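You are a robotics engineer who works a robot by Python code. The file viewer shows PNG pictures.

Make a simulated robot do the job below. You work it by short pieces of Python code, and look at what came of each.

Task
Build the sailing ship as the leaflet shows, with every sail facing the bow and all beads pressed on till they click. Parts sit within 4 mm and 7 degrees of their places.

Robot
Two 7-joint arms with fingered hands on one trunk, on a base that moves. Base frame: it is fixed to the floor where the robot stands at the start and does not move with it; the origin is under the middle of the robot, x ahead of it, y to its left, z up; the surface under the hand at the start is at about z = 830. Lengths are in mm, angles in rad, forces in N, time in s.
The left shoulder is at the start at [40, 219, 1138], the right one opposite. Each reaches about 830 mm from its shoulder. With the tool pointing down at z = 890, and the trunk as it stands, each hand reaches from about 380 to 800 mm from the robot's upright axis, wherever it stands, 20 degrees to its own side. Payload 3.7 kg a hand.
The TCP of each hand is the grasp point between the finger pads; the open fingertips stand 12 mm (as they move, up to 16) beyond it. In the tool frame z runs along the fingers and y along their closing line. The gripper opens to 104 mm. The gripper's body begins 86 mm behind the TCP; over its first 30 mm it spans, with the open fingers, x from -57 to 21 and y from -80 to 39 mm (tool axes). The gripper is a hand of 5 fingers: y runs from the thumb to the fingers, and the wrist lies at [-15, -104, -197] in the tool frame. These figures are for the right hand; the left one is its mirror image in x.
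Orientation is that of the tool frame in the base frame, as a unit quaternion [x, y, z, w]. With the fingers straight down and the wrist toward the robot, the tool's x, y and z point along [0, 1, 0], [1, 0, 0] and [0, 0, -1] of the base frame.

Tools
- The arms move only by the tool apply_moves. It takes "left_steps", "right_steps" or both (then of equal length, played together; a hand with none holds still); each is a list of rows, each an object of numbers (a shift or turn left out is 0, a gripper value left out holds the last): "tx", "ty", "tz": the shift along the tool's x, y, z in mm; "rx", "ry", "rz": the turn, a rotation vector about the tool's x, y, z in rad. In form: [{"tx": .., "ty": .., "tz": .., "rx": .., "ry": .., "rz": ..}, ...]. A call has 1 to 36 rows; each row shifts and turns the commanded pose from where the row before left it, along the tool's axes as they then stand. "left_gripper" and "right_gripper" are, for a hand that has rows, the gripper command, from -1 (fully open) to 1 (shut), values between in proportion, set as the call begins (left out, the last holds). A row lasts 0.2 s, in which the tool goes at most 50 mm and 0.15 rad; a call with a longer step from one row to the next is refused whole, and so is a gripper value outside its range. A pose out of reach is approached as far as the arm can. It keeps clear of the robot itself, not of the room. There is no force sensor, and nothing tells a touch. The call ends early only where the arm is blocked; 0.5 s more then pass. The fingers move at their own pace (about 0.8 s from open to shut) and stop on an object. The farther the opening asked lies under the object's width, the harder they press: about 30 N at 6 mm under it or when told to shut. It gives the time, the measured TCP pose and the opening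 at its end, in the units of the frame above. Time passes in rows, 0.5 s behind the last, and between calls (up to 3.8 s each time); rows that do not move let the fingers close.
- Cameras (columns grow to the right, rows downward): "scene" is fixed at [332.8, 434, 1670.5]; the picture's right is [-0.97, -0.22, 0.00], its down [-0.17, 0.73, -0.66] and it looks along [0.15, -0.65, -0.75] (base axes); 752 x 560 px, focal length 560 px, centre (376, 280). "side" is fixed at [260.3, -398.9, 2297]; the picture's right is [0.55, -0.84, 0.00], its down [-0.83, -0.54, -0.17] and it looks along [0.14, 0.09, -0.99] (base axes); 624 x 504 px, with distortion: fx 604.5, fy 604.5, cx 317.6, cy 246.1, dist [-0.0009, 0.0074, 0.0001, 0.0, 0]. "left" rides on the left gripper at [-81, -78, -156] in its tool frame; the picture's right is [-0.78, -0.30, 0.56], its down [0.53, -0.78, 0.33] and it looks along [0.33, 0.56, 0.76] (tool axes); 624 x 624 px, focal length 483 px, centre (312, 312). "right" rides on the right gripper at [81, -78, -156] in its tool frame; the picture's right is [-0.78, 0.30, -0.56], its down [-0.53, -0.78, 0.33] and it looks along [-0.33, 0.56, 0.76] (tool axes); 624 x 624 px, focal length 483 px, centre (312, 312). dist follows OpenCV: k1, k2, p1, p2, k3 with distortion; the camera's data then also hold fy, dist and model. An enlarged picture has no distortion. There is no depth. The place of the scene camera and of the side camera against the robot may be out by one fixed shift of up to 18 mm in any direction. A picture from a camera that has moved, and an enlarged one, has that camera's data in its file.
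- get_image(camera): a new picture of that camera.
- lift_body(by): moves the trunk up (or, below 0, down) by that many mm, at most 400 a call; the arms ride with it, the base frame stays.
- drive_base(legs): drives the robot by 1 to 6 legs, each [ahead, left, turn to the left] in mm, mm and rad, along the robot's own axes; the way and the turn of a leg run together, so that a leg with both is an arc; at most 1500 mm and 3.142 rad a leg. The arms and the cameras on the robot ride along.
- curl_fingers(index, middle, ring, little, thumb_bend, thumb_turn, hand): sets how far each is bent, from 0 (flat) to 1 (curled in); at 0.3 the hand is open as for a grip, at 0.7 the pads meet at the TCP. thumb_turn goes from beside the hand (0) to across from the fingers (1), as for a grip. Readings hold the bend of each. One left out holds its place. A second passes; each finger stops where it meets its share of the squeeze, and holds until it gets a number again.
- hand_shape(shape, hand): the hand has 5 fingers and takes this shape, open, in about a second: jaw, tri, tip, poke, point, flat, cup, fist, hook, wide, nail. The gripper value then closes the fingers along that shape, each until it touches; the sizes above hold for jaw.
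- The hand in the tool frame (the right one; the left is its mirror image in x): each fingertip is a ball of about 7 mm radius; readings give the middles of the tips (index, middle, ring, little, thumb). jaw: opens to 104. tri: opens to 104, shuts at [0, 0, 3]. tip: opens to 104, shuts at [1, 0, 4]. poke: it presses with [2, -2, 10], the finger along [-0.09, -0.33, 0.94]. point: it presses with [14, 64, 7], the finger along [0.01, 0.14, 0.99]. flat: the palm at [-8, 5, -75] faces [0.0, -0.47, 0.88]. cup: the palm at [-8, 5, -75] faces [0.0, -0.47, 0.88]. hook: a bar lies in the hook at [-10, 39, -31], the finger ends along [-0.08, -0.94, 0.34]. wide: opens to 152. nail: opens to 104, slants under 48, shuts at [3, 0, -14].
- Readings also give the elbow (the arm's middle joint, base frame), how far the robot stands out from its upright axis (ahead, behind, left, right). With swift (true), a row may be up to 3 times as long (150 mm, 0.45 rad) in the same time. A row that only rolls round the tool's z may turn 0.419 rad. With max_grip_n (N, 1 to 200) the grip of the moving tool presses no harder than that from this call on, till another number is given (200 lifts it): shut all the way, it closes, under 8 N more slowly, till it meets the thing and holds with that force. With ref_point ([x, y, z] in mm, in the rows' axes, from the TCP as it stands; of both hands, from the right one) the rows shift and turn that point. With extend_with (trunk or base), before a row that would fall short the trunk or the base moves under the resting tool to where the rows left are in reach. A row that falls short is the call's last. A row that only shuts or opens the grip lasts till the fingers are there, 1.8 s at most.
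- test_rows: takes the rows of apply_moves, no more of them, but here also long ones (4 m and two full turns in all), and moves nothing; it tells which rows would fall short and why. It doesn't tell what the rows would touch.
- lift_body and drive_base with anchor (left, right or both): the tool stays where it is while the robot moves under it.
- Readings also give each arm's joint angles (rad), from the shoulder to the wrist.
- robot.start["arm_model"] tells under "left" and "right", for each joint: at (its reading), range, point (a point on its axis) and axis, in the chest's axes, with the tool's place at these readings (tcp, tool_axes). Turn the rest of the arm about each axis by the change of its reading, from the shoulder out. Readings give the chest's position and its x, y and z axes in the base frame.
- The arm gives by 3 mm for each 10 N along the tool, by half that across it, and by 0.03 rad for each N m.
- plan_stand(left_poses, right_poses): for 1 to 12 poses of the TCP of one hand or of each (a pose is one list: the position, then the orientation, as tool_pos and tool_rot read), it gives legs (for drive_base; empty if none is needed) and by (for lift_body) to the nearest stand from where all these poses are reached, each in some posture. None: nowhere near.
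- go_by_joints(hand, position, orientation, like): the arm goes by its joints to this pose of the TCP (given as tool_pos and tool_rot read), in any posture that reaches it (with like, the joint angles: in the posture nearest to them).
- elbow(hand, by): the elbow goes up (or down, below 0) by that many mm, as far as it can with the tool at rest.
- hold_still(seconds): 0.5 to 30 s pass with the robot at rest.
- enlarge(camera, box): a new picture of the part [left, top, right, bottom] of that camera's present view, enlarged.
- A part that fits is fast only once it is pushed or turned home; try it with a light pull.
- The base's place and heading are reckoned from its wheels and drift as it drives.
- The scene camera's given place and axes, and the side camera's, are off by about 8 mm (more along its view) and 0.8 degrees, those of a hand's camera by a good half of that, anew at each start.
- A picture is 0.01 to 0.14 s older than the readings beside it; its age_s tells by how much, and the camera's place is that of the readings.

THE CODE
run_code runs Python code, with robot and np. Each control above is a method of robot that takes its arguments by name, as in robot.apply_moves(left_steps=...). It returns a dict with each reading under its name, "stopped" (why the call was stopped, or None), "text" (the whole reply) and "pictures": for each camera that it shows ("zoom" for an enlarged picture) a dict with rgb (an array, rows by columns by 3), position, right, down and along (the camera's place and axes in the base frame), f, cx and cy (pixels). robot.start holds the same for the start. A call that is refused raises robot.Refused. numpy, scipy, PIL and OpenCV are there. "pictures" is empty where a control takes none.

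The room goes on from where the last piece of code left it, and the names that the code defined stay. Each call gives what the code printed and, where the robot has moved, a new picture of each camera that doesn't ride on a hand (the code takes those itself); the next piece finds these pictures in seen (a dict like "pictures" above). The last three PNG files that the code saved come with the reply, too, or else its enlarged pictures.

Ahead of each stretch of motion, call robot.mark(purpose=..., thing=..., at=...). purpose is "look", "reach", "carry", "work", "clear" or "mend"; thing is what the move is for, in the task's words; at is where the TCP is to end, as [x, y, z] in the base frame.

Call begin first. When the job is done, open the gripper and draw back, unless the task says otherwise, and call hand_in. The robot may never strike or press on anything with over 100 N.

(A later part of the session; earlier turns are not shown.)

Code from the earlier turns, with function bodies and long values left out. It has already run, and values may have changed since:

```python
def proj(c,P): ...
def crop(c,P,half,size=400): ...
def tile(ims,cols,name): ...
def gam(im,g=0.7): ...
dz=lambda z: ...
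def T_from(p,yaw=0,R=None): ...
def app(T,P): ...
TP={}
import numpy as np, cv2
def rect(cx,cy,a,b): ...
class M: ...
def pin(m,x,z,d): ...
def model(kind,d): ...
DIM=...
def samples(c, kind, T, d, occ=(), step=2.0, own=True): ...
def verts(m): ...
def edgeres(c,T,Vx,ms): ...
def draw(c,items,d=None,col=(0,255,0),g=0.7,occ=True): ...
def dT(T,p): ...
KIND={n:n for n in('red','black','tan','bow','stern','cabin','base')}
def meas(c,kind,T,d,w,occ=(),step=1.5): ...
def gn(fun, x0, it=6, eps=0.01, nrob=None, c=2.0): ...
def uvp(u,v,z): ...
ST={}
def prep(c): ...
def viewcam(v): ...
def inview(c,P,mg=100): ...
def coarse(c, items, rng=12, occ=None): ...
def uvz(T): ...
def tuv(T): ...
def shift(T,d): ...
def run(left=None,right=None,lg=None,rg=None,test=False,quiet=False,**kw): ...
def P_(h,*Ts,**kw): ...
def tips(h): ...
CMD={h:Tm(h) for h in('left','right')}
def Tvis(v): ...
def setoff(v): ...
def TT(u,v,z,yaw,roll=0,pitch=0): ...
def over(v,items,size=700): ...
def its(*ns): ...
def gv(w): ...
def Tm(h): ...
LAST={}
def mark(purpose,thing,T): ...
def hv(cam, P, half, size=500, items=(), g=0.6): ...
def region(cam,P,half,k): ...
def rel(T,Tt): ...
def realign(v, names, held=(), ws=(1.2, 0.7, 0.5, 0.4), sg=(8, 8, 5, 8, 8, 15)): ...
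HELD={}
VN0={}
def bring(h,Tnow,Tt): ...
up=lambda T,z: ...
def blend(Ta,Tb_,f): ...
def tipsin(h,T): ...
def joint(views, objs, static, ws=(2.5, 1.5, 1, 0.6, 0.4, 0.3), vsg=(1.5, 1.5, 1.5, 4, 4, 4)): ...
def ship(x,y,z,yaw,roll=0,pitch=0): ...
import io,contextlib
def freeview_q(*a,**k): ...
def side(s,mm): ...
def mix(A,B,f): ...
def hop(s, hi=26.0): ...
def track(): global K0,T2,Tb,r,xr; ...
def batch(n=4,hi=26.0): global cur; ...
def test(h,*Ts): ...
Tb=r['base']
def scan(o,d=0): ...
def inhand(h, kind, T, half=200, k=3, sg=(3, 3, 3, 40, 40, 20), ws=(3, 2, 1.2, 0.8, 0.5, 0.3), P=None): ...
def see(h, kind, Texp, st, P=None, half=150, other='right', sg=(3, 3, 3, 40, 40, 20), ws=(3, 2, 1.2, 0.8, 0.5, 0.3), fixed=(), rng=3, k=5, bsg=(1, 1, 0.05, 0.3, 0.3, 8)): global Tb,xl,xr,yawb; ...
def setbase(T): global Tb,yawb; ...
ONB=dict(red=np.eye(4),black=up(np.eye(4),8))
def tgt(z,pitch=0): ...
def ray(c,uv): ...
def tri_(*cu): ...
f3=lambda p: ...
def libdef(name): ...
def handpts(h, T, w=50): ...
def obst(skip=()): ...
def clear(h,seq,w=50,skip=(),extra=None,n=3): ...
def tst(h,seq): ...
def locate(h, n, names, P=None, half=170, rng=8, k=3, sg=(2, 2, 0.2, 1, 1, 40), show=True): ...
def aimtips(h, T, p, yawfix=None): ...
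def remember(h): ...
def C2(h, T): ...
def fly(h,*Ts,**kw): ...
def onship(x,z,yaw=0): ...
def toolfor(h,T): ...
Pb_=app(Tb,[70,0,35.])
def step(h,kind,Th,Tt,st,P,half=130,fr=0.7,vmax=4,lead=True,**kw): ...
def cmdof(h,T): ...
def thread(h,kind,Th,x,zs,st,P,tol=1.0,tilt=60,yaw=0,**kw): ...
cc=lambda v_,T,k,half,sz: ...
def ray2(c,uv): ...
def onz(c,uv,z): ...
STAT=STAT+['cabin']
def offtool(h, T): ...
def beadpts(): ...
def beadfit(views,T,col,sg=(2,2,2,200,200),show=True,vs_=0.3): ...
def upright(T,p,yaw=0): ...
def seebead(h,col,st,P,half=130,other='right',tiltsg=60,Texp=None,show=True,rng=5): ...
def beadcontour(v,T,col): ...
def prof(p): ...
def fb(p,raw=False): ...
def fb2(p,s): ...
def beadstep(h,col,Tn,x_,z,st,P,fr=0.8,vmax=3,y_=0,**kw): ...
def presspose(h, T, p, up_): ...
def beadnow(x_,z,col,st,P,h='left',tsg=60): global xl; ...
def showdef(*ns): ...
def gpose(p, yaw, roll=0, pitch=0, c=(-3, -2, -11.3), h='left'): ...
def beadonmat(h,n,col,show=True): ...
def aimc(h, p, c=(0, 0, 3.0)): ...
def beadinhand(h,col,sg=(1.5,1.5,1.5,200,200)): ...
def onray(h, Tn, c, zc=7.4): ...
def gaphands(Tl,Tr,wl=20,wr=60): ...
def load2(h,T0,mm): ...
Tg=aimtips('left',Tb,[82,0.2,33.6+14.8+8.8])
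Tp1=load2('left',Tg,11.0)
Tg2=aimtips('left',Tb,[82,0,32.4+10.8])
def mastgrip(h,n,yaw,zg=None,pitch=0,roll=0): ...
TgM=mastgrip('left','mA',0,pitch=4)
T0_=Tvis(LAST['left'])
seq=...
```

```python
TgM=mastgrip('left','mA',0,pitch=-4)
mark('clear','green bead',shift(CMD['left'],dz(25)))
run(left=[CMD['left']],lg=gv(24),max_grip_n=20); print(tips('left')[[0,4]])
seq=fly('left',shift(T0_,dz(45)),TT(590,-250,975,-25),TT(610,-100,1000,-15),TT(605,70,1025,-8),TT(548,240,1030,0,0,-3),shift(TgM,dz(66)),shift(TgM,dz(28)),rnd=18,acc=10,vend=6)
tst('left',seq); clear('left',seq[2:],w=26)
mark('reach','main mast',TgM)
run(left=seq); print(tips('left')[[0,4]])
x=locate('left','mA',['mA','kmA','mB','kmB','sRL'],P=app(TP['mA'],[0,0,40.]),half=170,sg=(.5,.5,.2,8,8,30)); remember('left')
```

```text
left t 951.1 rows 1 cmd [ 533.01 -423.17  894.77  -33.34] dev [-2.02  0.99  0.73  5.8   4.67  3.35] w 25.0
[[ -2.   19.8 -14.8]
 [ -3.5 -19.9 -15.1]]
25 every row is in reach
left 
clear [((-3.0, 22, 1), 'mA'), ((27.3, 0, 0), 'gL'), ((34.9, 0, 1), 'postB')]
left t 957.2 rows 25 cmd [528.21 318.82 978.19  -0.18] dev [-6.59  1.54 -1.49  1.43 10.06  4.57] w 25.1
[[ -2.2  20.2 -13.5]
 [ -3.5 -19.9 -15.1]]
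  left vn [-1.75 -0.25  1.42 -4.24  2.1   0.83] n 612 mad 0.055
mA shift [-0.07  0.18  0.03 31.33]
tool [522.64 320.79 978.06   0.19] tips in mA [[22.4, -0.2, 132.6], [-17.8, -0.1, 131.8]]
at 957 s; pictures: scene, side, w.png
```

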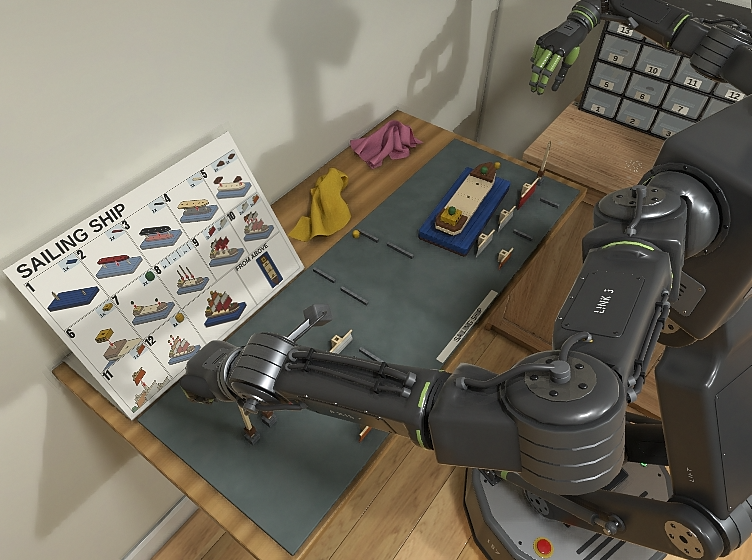

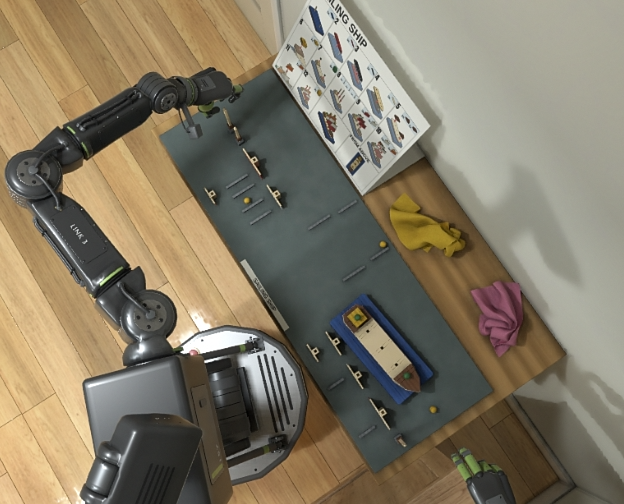

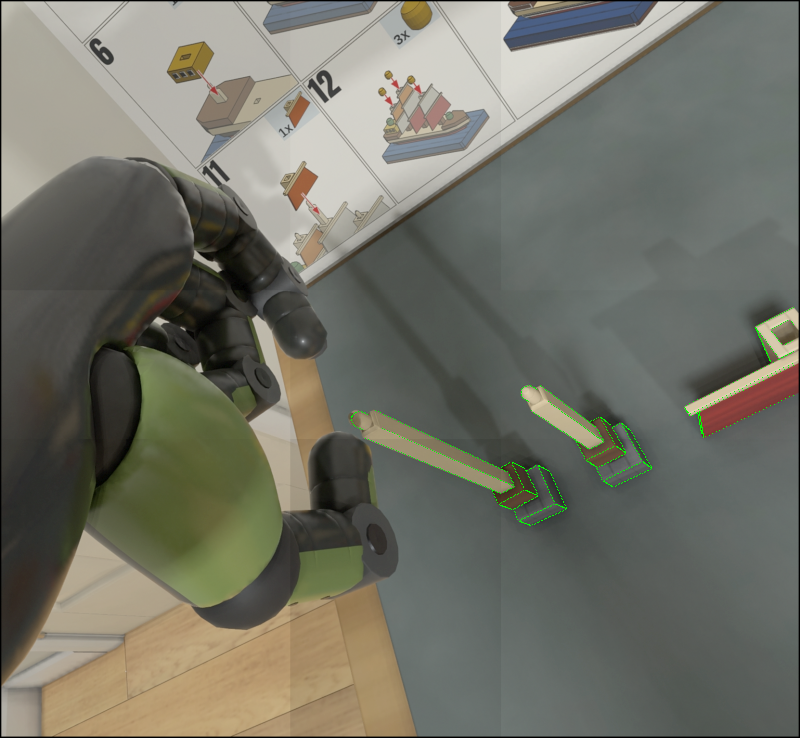

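```python
Tg=aimtips('left',TP['mA'],[0,0,104])
run(left=P_('left',shift(Tg,dz(20)),Tg,vmax=8,acc=5,vend=3,rnd=3))
x=locate('left','mA',['mA','kmA','mB','kmB','sRL'],P=app(TP['mA'],[0,0,40.]),half=170,rng=3,sg=(.5,.5,.2,8,8,30),show=False)
tile([hv('left',app(TP['mA'],[0,0,104.]),32,600,its('mA')),hv('left',app(TP['mA'],[0,0,0.]),32,600,its('mA','kmA'))],2,'w.png')
```

```text
left t 958.7 rows 6 cmd [525.87 318.92 949.99  -0.18] dev [-7.53  1.44  0.11  2.53 11.73  4.61] w 25.1
  left vn [-0.63 -1.68 -0.4  -5.15  3.31 -1.38] n 641 mad 0.049
mA shift [-0.06  0.08  0.02  6.47]
tool [519.87 320.87 950.16   0.21] tips in mA [[19.7, -0.1, 104.7], [-20.4, 0.2, 103.9]]
at 959 s; pictures: scene, side, w.png
```

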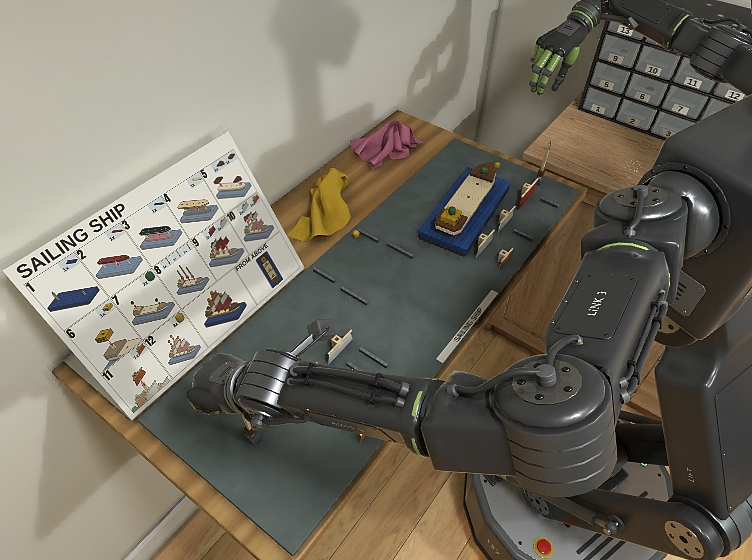

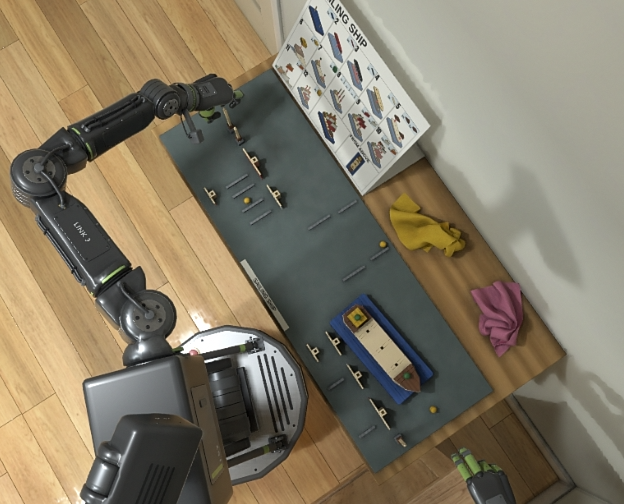

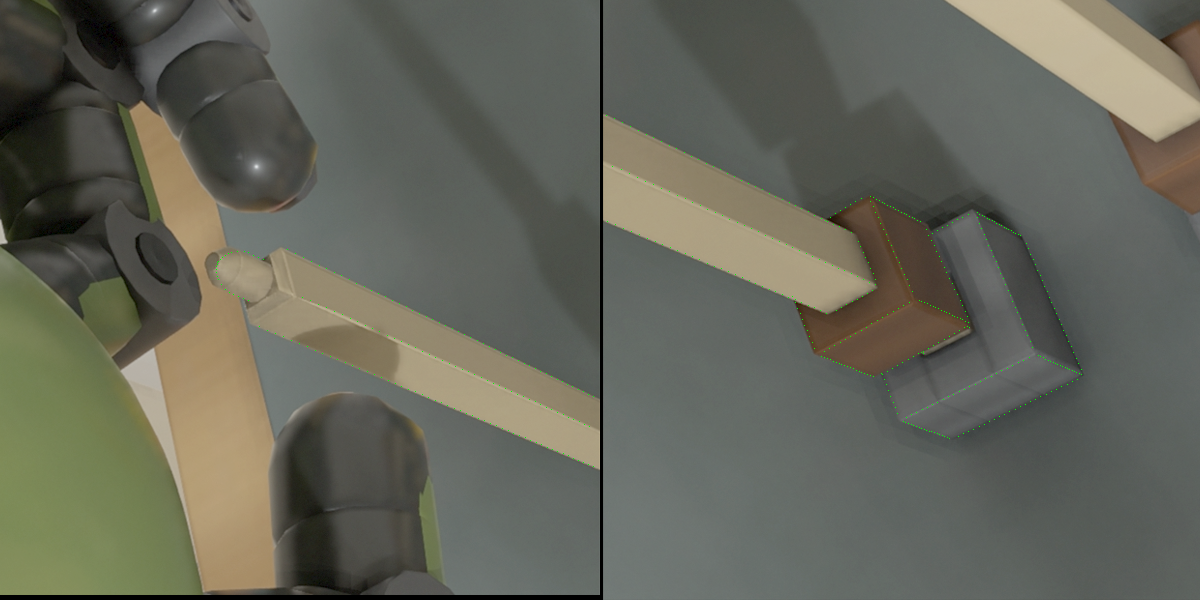

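```python
run(left=[CMD['left']]*2,lg=1,max_grip_n=5); print(tips('left')[[0,4]])
x=locate('left','mA',['mA','kmA','mB','kmB','sRL'],P=app(TP['mA'],[0,0,40.]),half=170,rng=2,sg=(.5,.5,.5,20,20,60),show=False); print('axis',f3(TP['mA'][:3,2]*1000))
T0_=Tvis(LAST['left']); Tp=TP.pop('mA'); HELD['left']=np.linalg.inv(T0_)@Tp
mark('carry','main mast',ship(0,0,115,90))
run(left=[shift(CMD['left'],dz(z)) for z in(4,10,18,26,32)]); print(tips('left')[[0,4]])
x,Tn=inhand('left','mastM',up(Tp,32),half=150,P=app(Tp,[0,0,70.]),sg=(10,10,2,100,100,60)); print('axis',f3(Tn[:3,2]*1000),uvz(Tn))
tile([over(x,[('mastM',Tn)]+its('kmA','mB'),700),hv('left',app(Tn,[0,0,-8.]),32,700,[('mastM',Tn)])],2,'w.png')
```

```text
left t 961.0 rows 2 cmd [525.87 318.92 949.99  -0.18] dev [-7.64  0.96  0.41  1.43 10.06  4.57] w 1.8
[[ -5.7   4.8 -13.8]
 [ -2.2 -11.9 -14.3]]
  left vn [-1.07 -0.96 -0.32 -5.74  1.8  -1.63] n 509 mad 0.053
mA shift [ -0.46  -0.32  -0.14 -31.29]
tool [519.39 321.36 950.48   0.3 ] tips in mA [[6.9, -2.4, 104.4], [-9.8, 1.2, 104.3]]
axis [-24.3   0.7 999.7]
left t 962.4 rows 5 cmd [525.87 318.92 981.99  -0.18] dev [-6.96  0.38 -0.59  2.53 11.73  4.61] w 1.8
[[ -5.7   4.8 -13.8]
 [ -2.1 -11.6 -15.4]]
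fit mastM d [   2.36    1.03    0.36   63.26 -114.62  122.49] sd [ 0.51  0.53  1.47  8.72  9.37 17.21] n [56] mad [0.132]
held [-2.63 -3.45 89.99] tips in part [[16.3, 1.8, 102.9], [0.7, 7.6, 105.4]]
axis [-136.3  -71.2  988.1] [521.47 317.22 892.89   7.37]
at 962 s; pictures: scene, side, w.png
```

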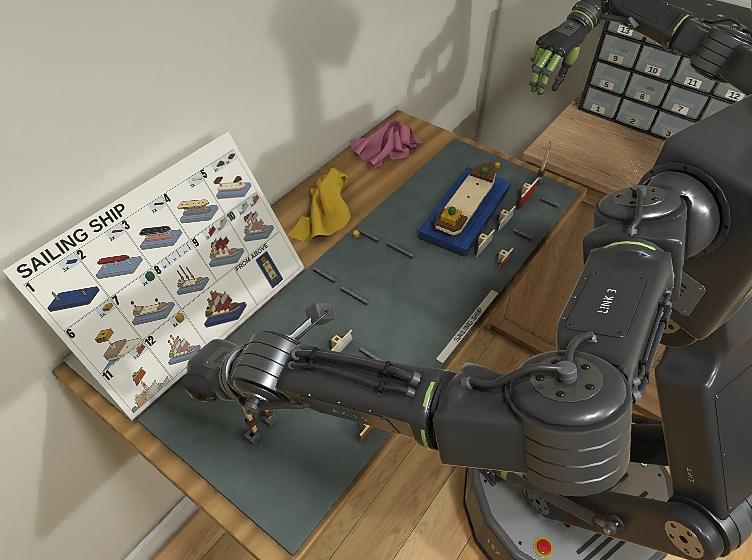

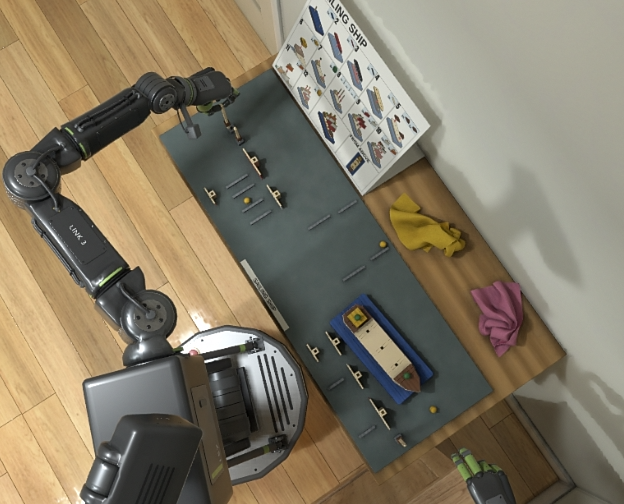

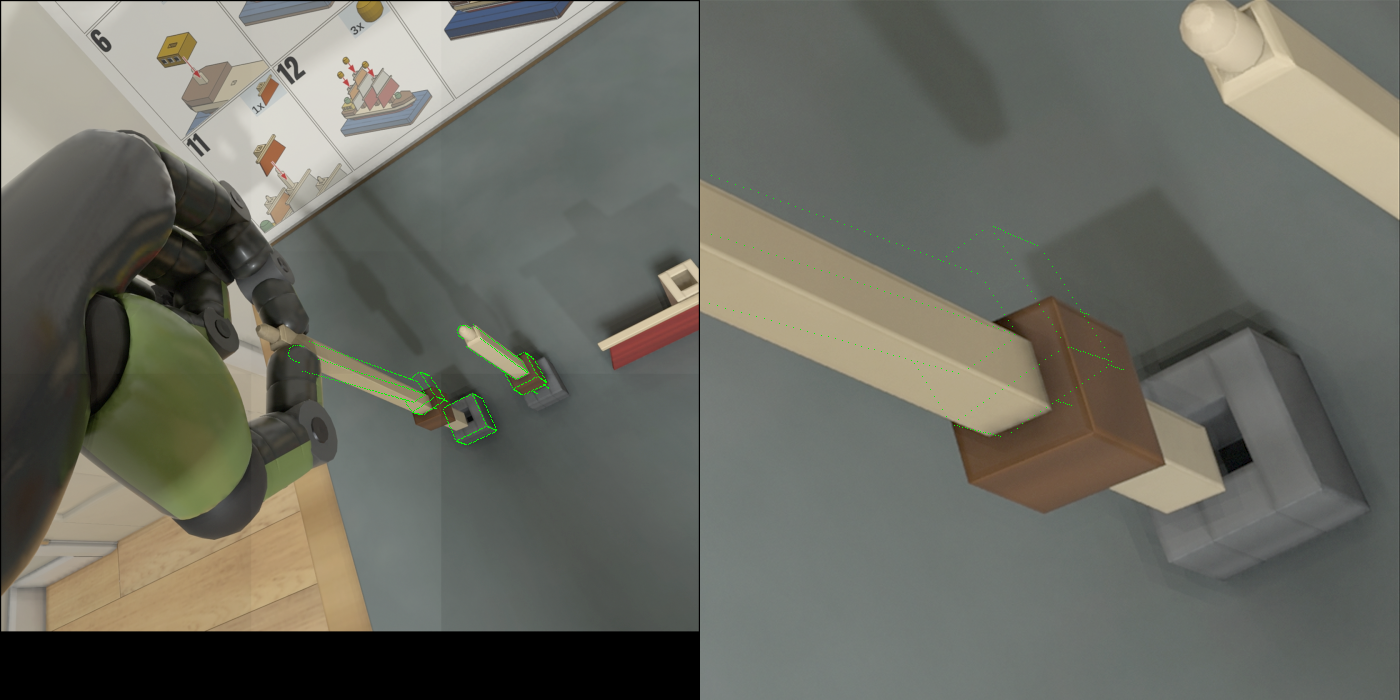

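```python
def edgescore(c,kind,T,ids,tt,Vx,G):
    A=app(T,Vx[ids[:,0]]);B=app(T,Vx[ids[:,1]]);P=A+(B-A)*tt[:,None]; tg=proj(c,B)-proj(c,A); tg/=np.linalg.norm(tg,axis=1)[:,None]+1e-9
    q=proj(c,P).astype(int); H,W=G[0].shape[:2]; x=np.clip(q[:,0],0,W-1);y=np.clip(q[:,1],0,H-1)
    return np.sqrt(np.linalg.norm(-G[0][y,x]*tg[:,1:]+G[1][y,x]*tg[:,:1],axis=1)).mean()
def pivot(T,zg,x): return up(dT(up(T,zg),x),-zg)
def mastcoarse(c,kind,T,zg,rng=160,st=6):
    prep(c); ids,tt,Vx=samples(c,kind,T,DIM,occ=(),step=1.5); ppm=c['f']/((T[:3,3]-c['position'])@c['along'])
    f=cv2.GaussianBlur(c['_f'],(0,0),max(0.5*ppm,1)); G=(cv2.Sobel(f,cv2.CV_32F,1,0),cv2.Sobel(f,cv2.CV_32F,0,1)); best=(-1,None)
    for a in np.arange(-rng,rng+1,st):
        for b in np.arange(-rng,rng+1,st):
            Tq=pivot(T,zg,np.array([0,0,0,a,b,0.])); s=edgescore(c,kind,Tq,ids,tt,Vx,G)
            if s>best[0]: best=(s,Tq)
    return best[1]
def mastfit(kind,T,cams,zg,sg=(.7,.7,1,60,60,100),ws=(1.5,1,.6,.4,.3),occ=(),quiet=False):
    Vx=verts(model(kind,DIM)); sg=np.array(sg,float); x=np.zeros(6)
    for w in ws:
        MS=[meas(prep(c),kind,pivot(T,zg,x),DIM,w,occ,0.7) for c in cams]; nr=sum(len(m[0]) for m in MS)
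        sc=[1/0.12/np.sqrt(max(len(m[0])/80,1))*(1 if c['cam'] in('left','right') else 0.5) for c,m in zip(cams,MS)]
        def fun(x): return np.concatenate([edgeres(c,pivot(T,zg,x),Vx,m)*m[3]*s for c,m,s in zip(cams,MS,sc)]+[x/sg])
        x,C,r=gn(fun,x,it=6,nrob=nr,c=max(w*0.4,0.15)*np.mean(sc))
    Tn=pivot(T,zg,x)
    if not quiet: print('mast d',x.round(2),'sd',np.sqrt(np.diag(C)).round(2),'n',[len(m[0]) for m in MS],'mad',[round(float(np.median(np.abs(edgeres(c,Tn,Vx,m)))),3) if len(m[0]) else None for c,m in zip(cams,MS)])
    return Tn
def mastinhand(h,kind,zg,rng=120):
    Te=Tm(h)@HELD[h]; x=region(h,app(Te,[0,0,zg*0.55]),zg*0.75+15,6); x['vn']=np.zeros(6); c=viewcam(x); Te=Tvis(x)@HELD[h]
    if rng: Te=mastcoarse(c,kind,Te,zg,rng)
    Tn=mastfit(kind,Te,[c],zg); HELD[h]=np.linalg.inv(Tvis(x))@Tn
    print('axis',f3(Tn[:3,2]*1000),'yaw',uvz(Tn)[3].round(1),'tips in mast',app(np.linalg.inv(HELD[h]),tips(h))[[0,4]].round(1).tolist()); return x,Tn
HELD['left']=np.linalg.inv(T0_)@Tp
x,Tn=mastinhand('left','mastM',104)
tile([cc(x,up(Tn,104),'none',25,600) if False else draw(dict(crop(viewcam(x),app(Tn,[0,0,z]),24,650),mask=None),[('mastM',Tn)],g=.6) for z in(104,-3)],2,'w.png')
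```

```text
mast d [ -0.3   -0.14   0.48   1.32  -4.26 -30.42] sd [0.41 0.35 0.61 3.86 4.26 7.77] n [352] mad [0.042]
axis [ 34.5  11.  999.3] yaw -1.3 tips in mast [[7.2, -2.1, 104.3], [-9.4, 1.1, 104.3]]
at 962 s; pictures: w.png
```

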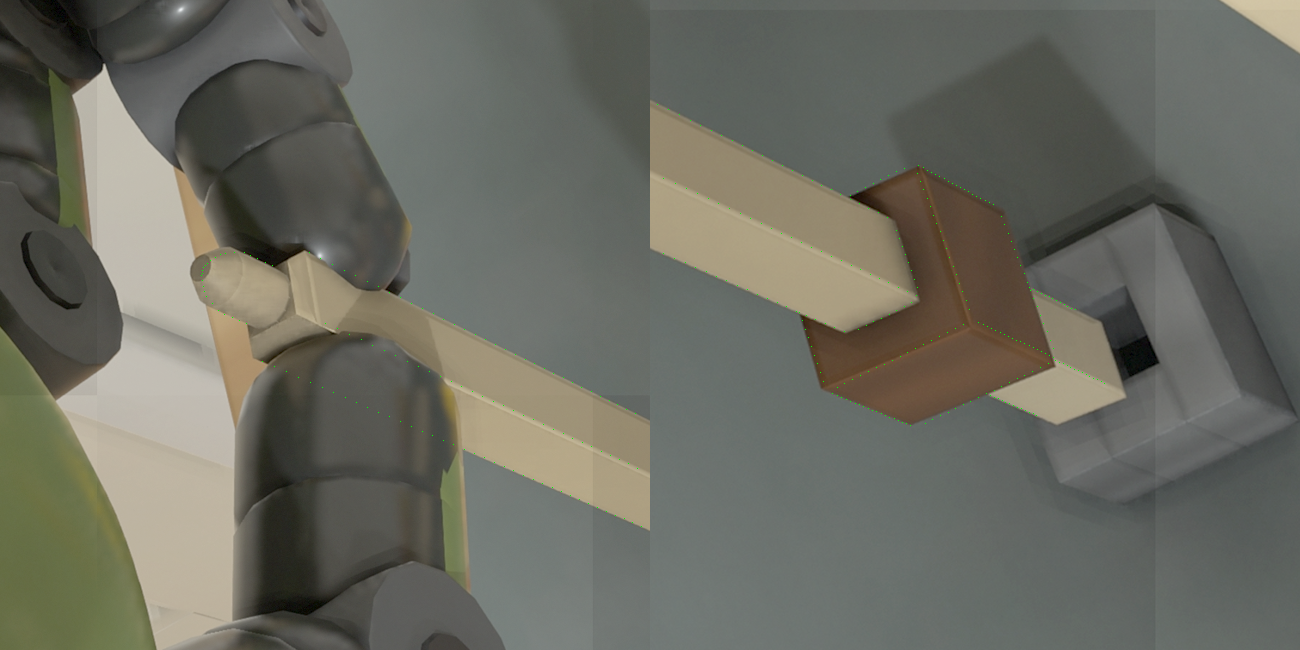

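```python
_model0=model
def model(kind,d):
    if kind[:4]!='mast': return _model0(kind,d)
    m=M(); h=d['ml'+kind[4]]
    m.add(rect(0,0,d['mc'],d['mc']),0,d['mh']); m.add(rect(0,0,d['mw'],d['mw']),d['mh'],h-1.5,skip=('top',)); pin(m,0,h,d)
    m.add(rect(0,0,d['mw'],d['mw']),-d['mf'],0,skip=('top',)); return m.done()
c=crop(viewcam(x),app(Tn,[0,0,-18.]),10,600); im=gam(c['rgb'],.6).copy()
for z in range(-24,-17):
    q=proj(c,app(Tn,[[3,-3,z],[-3,-3,z],[-3,3,z]])); 
    for p in q: cv2.circle(im,(int(p[0]),int(p[1])),2,(255,0,0) if z%2==0 else (0,0,255),-1)
lf=cv2.imread('leaf_rect.png')[...,::-1]
tile([im,cv2.resize(lf[790:900,1010:1120],None,fx=5.4,fy=5.4,interpolation=cv2.INTER_CUBIC)],2,'w.png')
Tt=onship(0,30+23,90); Tw=toolfor('left',Tt); print(tuv(Tw))
seq=fly('left',shift(Tvis(x),uvp(22,0,30)),TT(590,250,1045,0,0,-4),TT(612,60,1050,2,0,-4),TT(615,-120,1050,4,0,-4),shift(Tw,uvp(45,45,40)),shift(Tw,dz(22)),Tw,rnd=18,acc=8,vend=4,vmax=40)
tst('left',seq); ex=[np.r_[app(HELD['left'],[0,0,z]),9] for z in(-16,0,15,30,50)]; clear('left',seq,w=6,extra=ex,n=5)
```

```text
[ 524.51 -337.95 1004.39    7.99]
27 every row is in reach
left 
clear [((3.5, 26, 21), 'tan'), ((11.5, 26, 21), 'black'), ((18.7, 0, 21), 'mB'), ((19.5, 26, 21), 'red'), ((20.4, 0, 21), 'kmA')]
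at 962 s; pictures: scene, side, w.png
```

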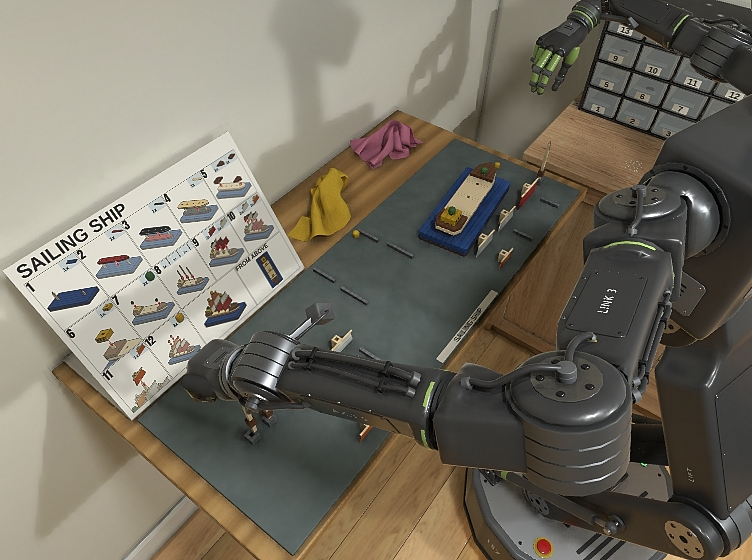

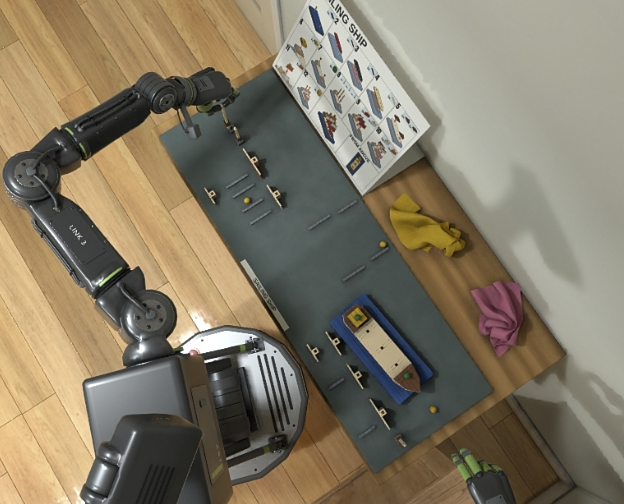

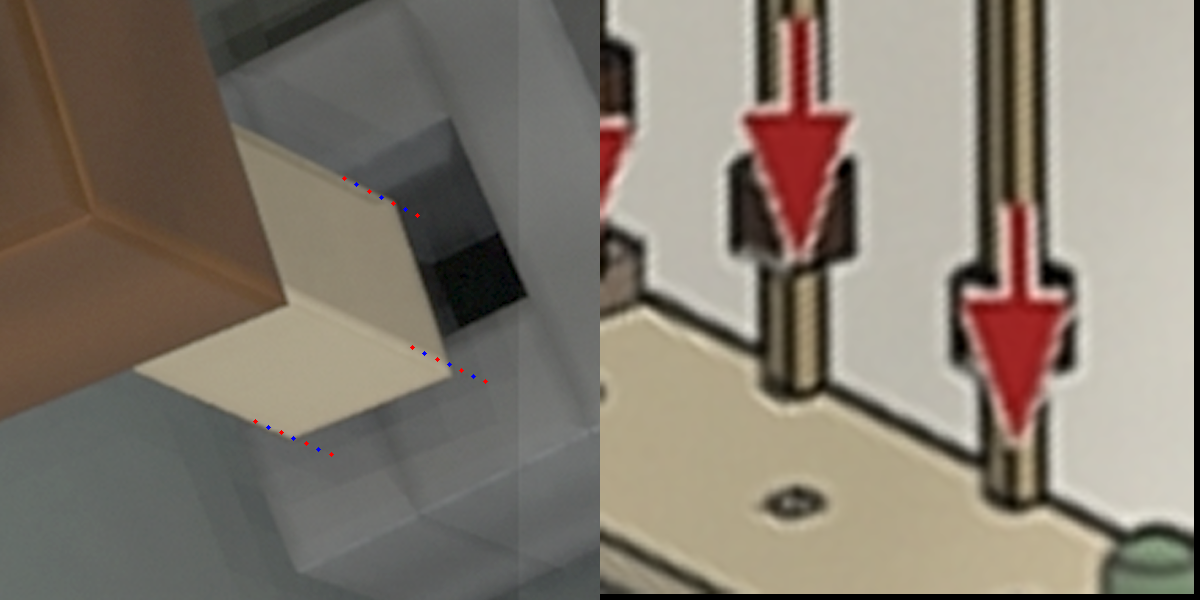

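```python
DIM['mf']=21.5
def seemast(h,kind,zg,xh,st,other='right',fixed=(),rng=0,half=135,show=True,held=True,Texp=None,sg=(.6,.6,.8,60,60,60)):
    # base and mast from the cameras; gives the mast's pose
    P=app(Tb,[xh,0,45.]); vs=[]
    if held:
        x,Tn=None,None
        with contextlib.redirect_stdout(io.StringIO()): x,Tn=mastinhand(h,kind,zg,rng)
        x=region(h,P,half+40,4); x['vn']=np.zeros(6); Te=Tvis(x)@HELD[h]
        s,z=coarse(viewcam(x),[(KIND[n],TP[n]) for n in st if inview(viewcam(x),TP[n][:3,3],30)],4,[(kind,Te)]); x['vn'][:2]-=s
        with contextlib.redirect_stdout(io.StringIO()): realign(x,st,[(kind,Te)],ws=(2.5,1.5,1,.6,.4),sg=(3,3,3,6,6,6))
        Texp=Tvis(x)@HELD[h]; vs.append(x)
    elif h: vs.append(freeview_q(h,P,half+40,4,st,[(kind,Texp)],rng=4))
    if other: vs.append(freeview_q(other,P,half,6,st,[(kind,Texp)],rng=2,vn0=LAST[other]['vn']))
    for c in fixed:
        y=region(c,P,half,6); y['vn']=VN0[c].copy()
        with contextlib.redirect_stdout(io.StringIO()): realign(y,st,[(kind,Texp)],sg=(.5,.5,.5,.5,.5,.5))
        vs.append(y)
    objs=dict(base=['base',Tb,(1,1,.05,.3,.3,8),None])
    for n in st:
        if n in ONB: objs[n]=[KIND[n],ONB[n],(.1,.1,.05,1,1,2),'base']
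    with contextlib.redirect_stdout(io.StringIO()): q=joint(vs,objs,[n for n in st if n!='base' and n not in ONB],ws=(1.5,.8,.5,.3))
    mv=rel(q['base'],Tb)[[0,1,5]]; setbase(q['base'])
    for v_ in vs:
        if v_['cam'] in('left','right'): LAST[v_['cam']]=v_; setoff(v_)
    if held: Texp=Tvis(LAST[h])@HELD[h]
    Tn=mastfit(kind,Texp,[viewcam(v_) for v_ in vs],zg,sg=sg,occ=its('tan','bow','stern','cabin'))
    if held: HELD[h]=np.linalg.inv(Tvis(LAST[h]))@Tn
    D=np.linalg.inv(Tb)@Tn; yw=(np.degrees(np.arctan2(D[1,0],D[0,0]))+45)%90-45
    print('base moved',mv.round(2),'foot',app(D,[0,0,-23.]).round(2),'axis',(D[:2,2]*1000).round(),'yaw',yw.round(1),'t',ST['time'])
    if show: tile([draw(dict(crop(viewcam(v_),app(Tb,[xh,0,max(app(D,[0,0,-15.])[2],28)]),24,520),mask=None),[(kind,Tn)]+its('tan'),g=.6) for v_ in vs],len(vs),'w.png')
    return Tn,vs
mark('carry','main mast',shift(Tw,dz(-29)))
run(left=seq); print(tips('left')[[0,4]])
Tn,vs=seemast('left','mastM',104,0,STAT,rng=150); remember('left')
```

```text
left t 969.0 rows 27 cmd [ 525.03 -339.23 1003.89    7.58] dev [-3.18 -0.24  0.41 -0.16 11.16  2.98] w 1.8
[[ -5.7   4.8 -13.8]
 [ -2.2 -12.3 -16.5]]
mast d [-0.11 -0.12  0.25  0.5  -0.41 -6.31] sd [0.07 0.11 0.06 1.15 0.71 4.21] n [390, 445] mad [0.043, 0.046]
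base moved [-0.2  -0.09  0.65] foot [ 3.46 -1.77 29.83] axis [-13.  10.] yaw -3.4 t 969.0
at 969 s; pictures: scene, side, w.png
```

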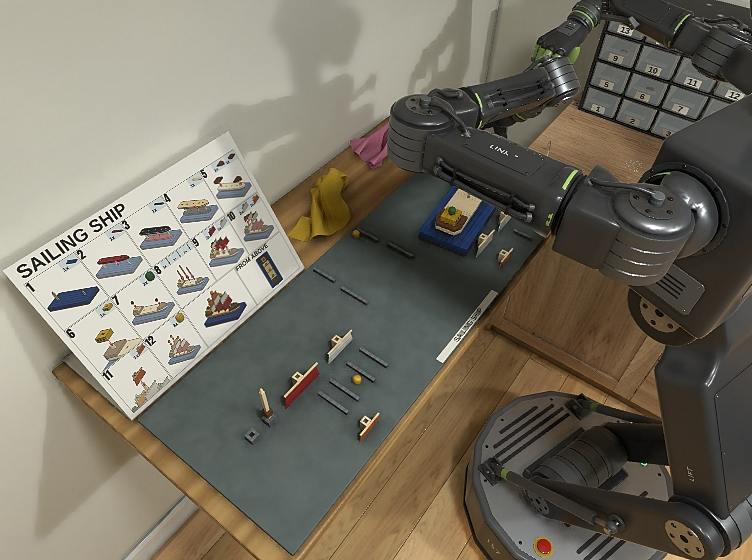

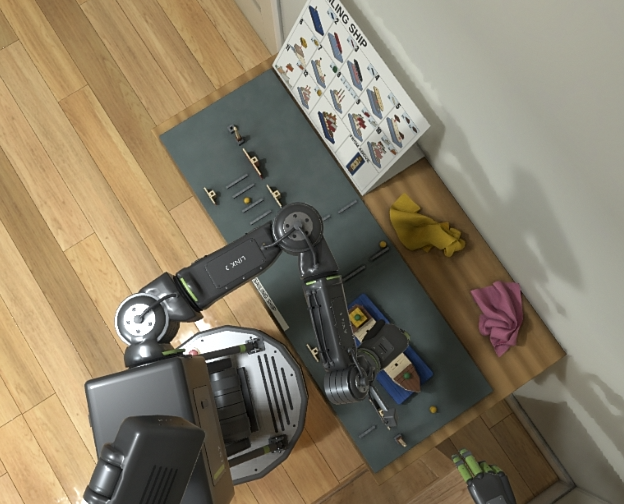

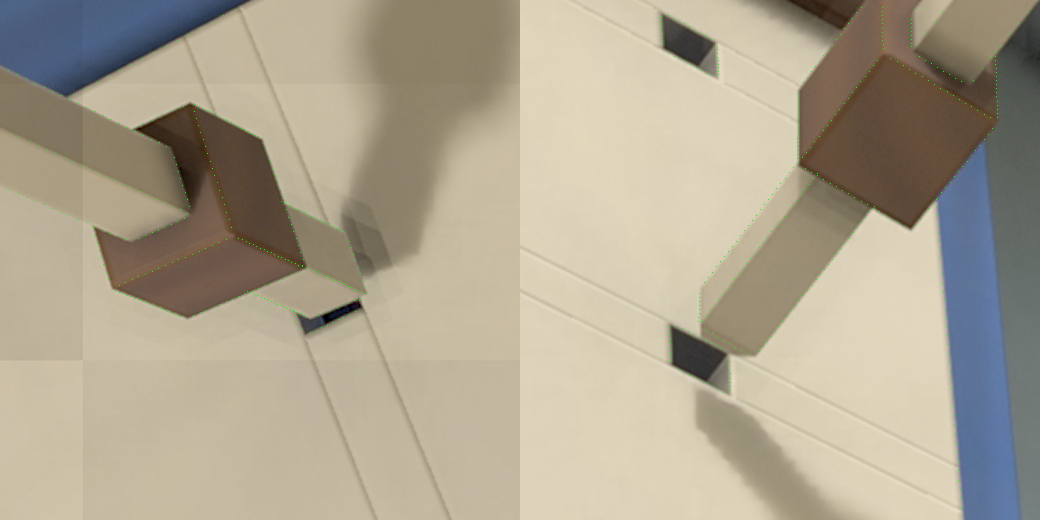

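```python
def maststep(h,kind,zg,Tn,xh,zf,st,fr=1.0,vmax=3,xy=(0,0),lat=True,**kw):
    D=np.linalg.inv(Tb)@Tn; yw=np.degrees(np.arctan2(D[1,0],D[0,0])); Tt=Tb@T_from([xh+xy[0],xy[1],zf],np.radians(round(yw/90)*90)); Tf=up(Tn,-23)
    Tg_=blend(Tf,Tt,fr); Tg_[:3,3]=Tt[:3,3]
    if not lat: Tg_=shift(Tf,dz(Tt[2,3]-Tf[2,3]))
    Tc=bring(h,Tf,Tg_); d=Tf[2,3]-Tt[2,3]
    way=[shift(Tc,dz(d*0.7)),Tc] if d>3.5 and lat else [Tc]
    run(**{h:P_(h,*way,vmax=vmax,acc=3,vend=2.5,rnd=1,wmax=.04)})
    return seemast(h,kind,zg,xh,st,**kw)
Tn,vs=maststep('left','mastM',104,Tn,0,25.2,STAT,rng=24)
```

```text
left t 970.9 rows 4 cmd [ 525.14 -336.9   999.38   10.91] dev [-2.98  1.71  0.62  1.66  7.45  7.16] w 0.8
mast d [ 0.    0.02 -0.32  1.17 -1.47 -9.26] sd [0.08 0.12 0.07 1.3  0.87 4.46] n [386, 457] mad [0.047, 0.053]
base moved [ 0.06 -0.05 -0.34] foot [-2.85  6.7  24.64] axis [ 13. -50.] yaw 1.6 t 970.9
at 971 s; pictures: scene, side, w.png
```

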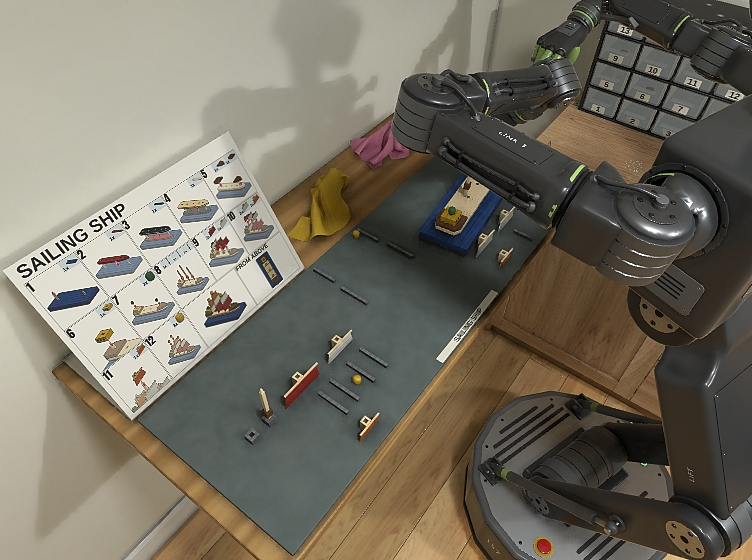

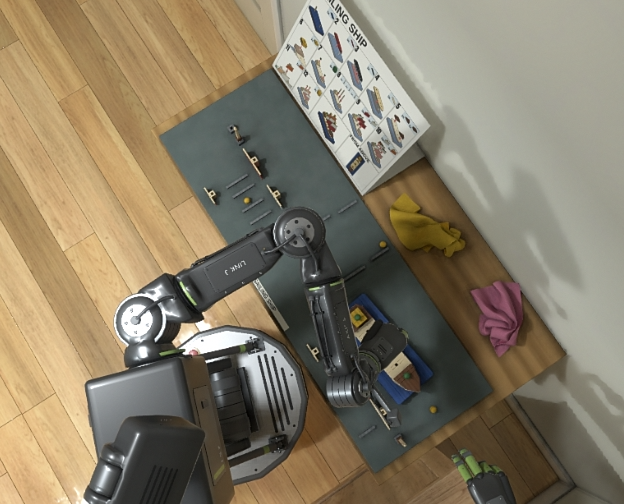

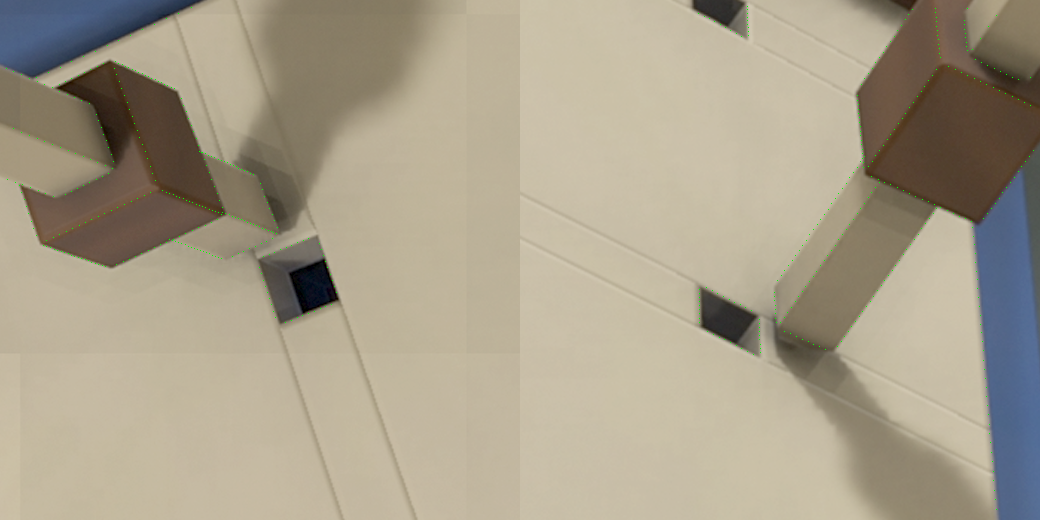

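```python
print(tips('left')[[0,4]],ST['left_bend'],tipsin('left',Tn)[[0,4]].round(1))
tile([hv('left',app(Tn,[0,0,102.]),24,600,[('mastM',Tn)]),hv('right',app(Tn,[0,0,102.]),24,600,[('mastM',Tn)])],2,'w.png')
```

```text
[[ -4.3   3.9 -13.7]
 [ -3.3 -11.4 -14.9]] [0.76, 0.99, 1.0, 1.0, 0.5, 1.0] [[  6.6   0.  104.3]
 [ -8.8   0.1 104.7]]
at 971 s; pictures: w.png
```

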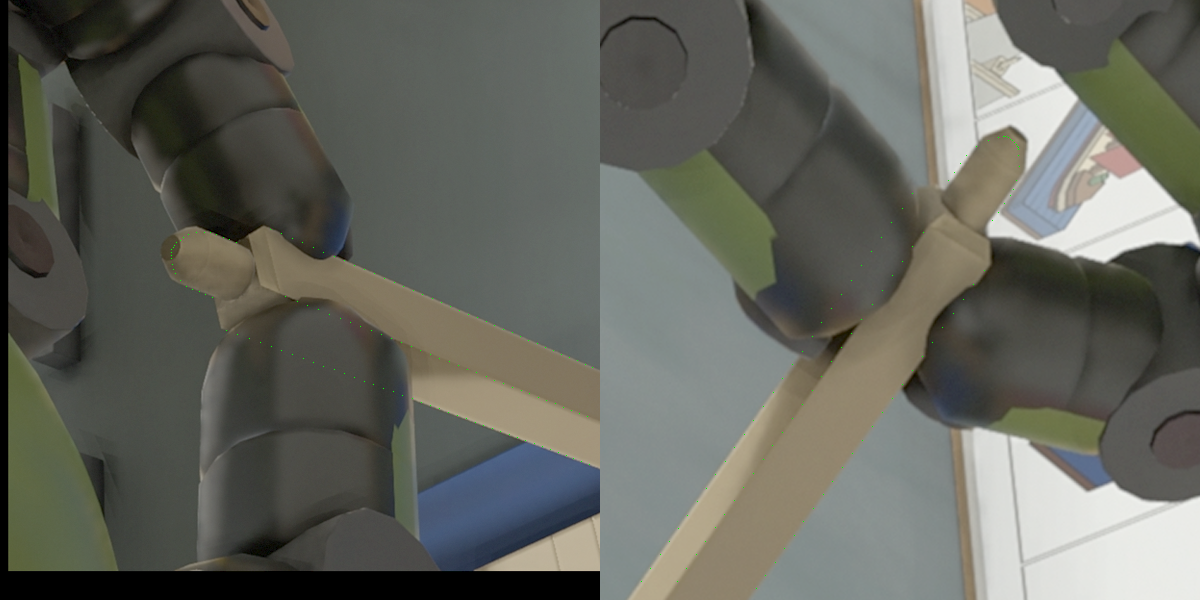

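```python
Tn,vs=maststep('left','mastM',104,Tn,0,25.2,STAT,rng=60,vmax=2.5); print(tips('left')[[0,4]])
```

```text
left t 971.8 rows 2 cmd [ 524.42 -338.42  999.88    9.35] dev [-3.46  2.49  1.52  0.53  9.05  8.3 ] w 0.8
mast d [ 0.18  0.19 -0.01 -1.61  1.27 -7.71] sd [0.08 0.12 0.06 1.24 0.81 4.41] n [382, 455] mad [0.044, 0.05]
base moved [-0.01  0.03  0.16] foot [-0.6  -0.02 26.09] axis [-2. -2.] yaw -0.0 t 971.8
[[ -4.3   3.9 -13.7]
 [ -3.3 -11.4 -14.9]]
at 972 s; pictures: scene, side, w.png
```

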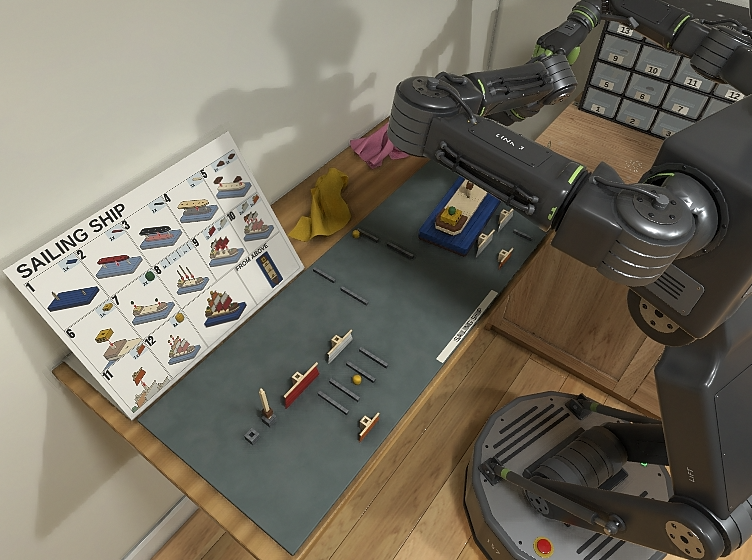

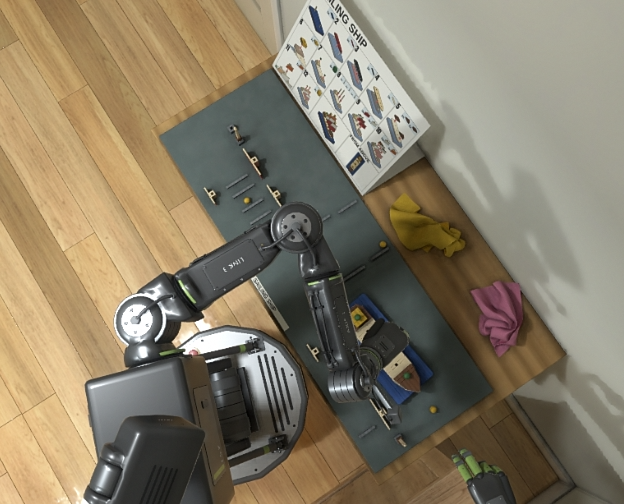

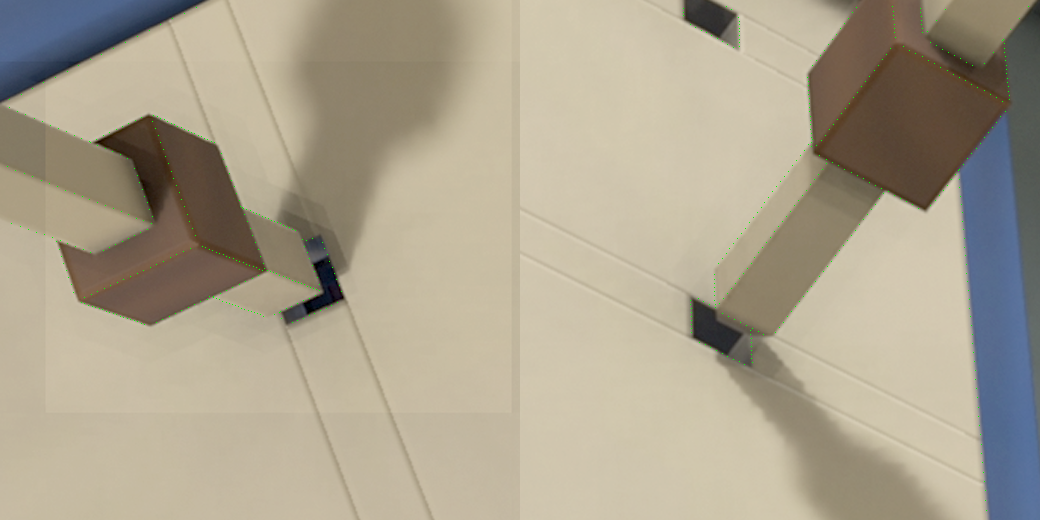

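```python
mark('work','main mast',shift(CMD['left'],dz(-25)))
Tn,vs=maststep('left','mastM',104,Tn,0,19,STAT,rng=40,vmax=2.5,xy=(-0.2,0)); print(tips('left')[[0,4]],tipsin('left',Tn)[[0,4]].round(1))
```

```text
left t 972.8 rows 4 cmd [ 524.72 -339.06  992.79    9.38] dev [-3.51  2.04  0.51  1.89  4.97  6.14] w 0.8
mast d [ 0.16  0.18  0.12 -1.9   1.37 -8.82] sd [0.08 0.13 0.07 1.47 0.93 4.29] n [351, 422] mad [0.047, 0.052]
base moved [-0.    0.01  0.07] foot [ 0.1  -0.37 18.89] axis [-5.  1.] yaw 0.1 t 972.8
[[ -4.3   3.9 -13.7]
 [ -3.3 -11.4 -14.9]] [[  6.3  -0.3 104.2]
 [ -9.1  -0.2 104.5]]
at 973 s; pictures: scene, side, w.png
```

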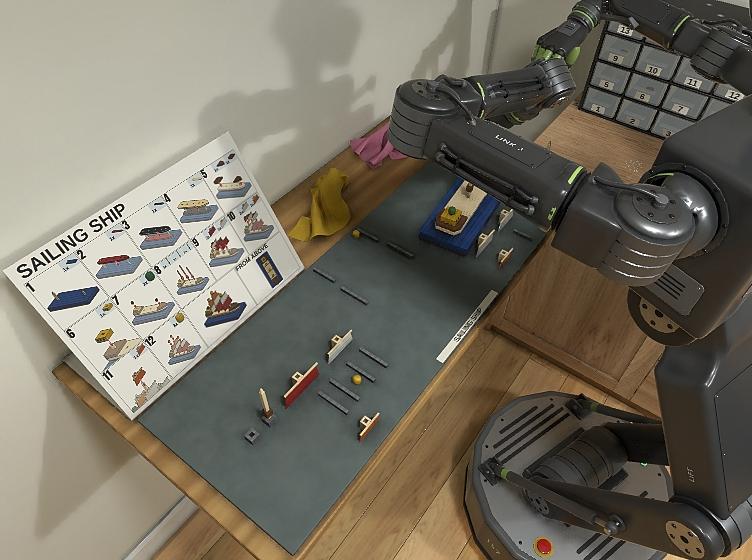

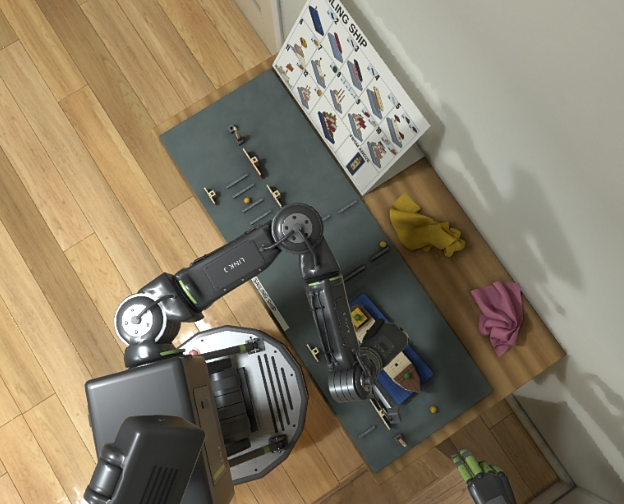

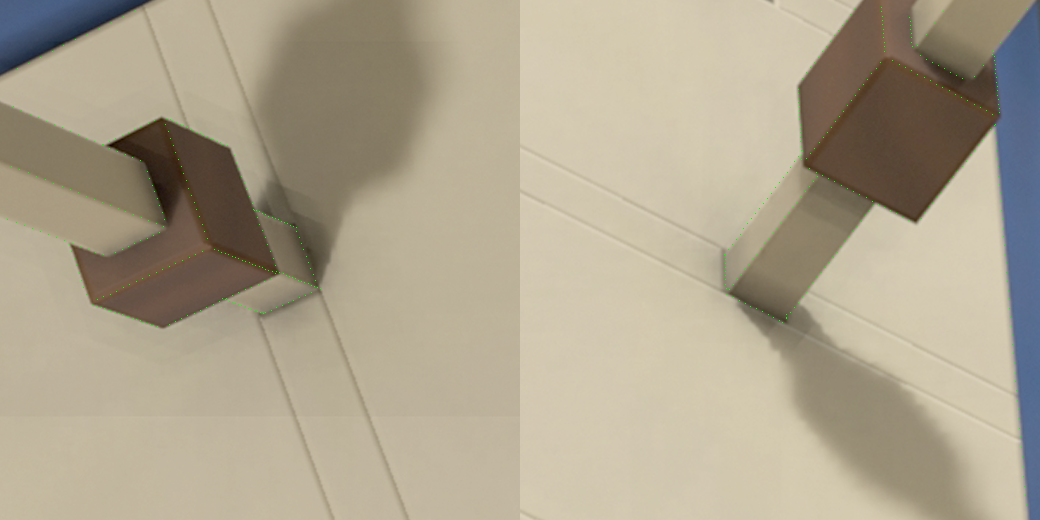

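```python
Tn,vs=maststep('left','mastM',104,Tn,0,0.0,STAT,rng=30,vmax=4.5,lat=False); print(tips('left')[[0,4]],tipsin('left',Tn)[[0,4]].round(1))
```

```text
left t 974.5 rows 6 cmd [ 524.72 -339.06  973.9     9.38] dev [-2.76  1.82  0.5   1.89  4.97  6.14] w 0.1
mast d [ 0.01 -0.41  1.65 -1.4   4.06  6.57] sd [0.09 0.2  0.08 1.92 0.86 4.75] n [138, 118] mad [0.145, 0.128]
base moved [ 0.24 -0.01  0.1 ] foot [-1.66  3.58  3.91] axis [  5. -24.] yaw -3.3 t 974.5
[[ -5.1   1.6 -15. ]
 [ -3.4  -9.7 -16.8]] [[  3.3  -0.5 101.7]
 [ -8.2  -0.1 103.2]]
at 974 s; pictures: scene, side, w.png
```

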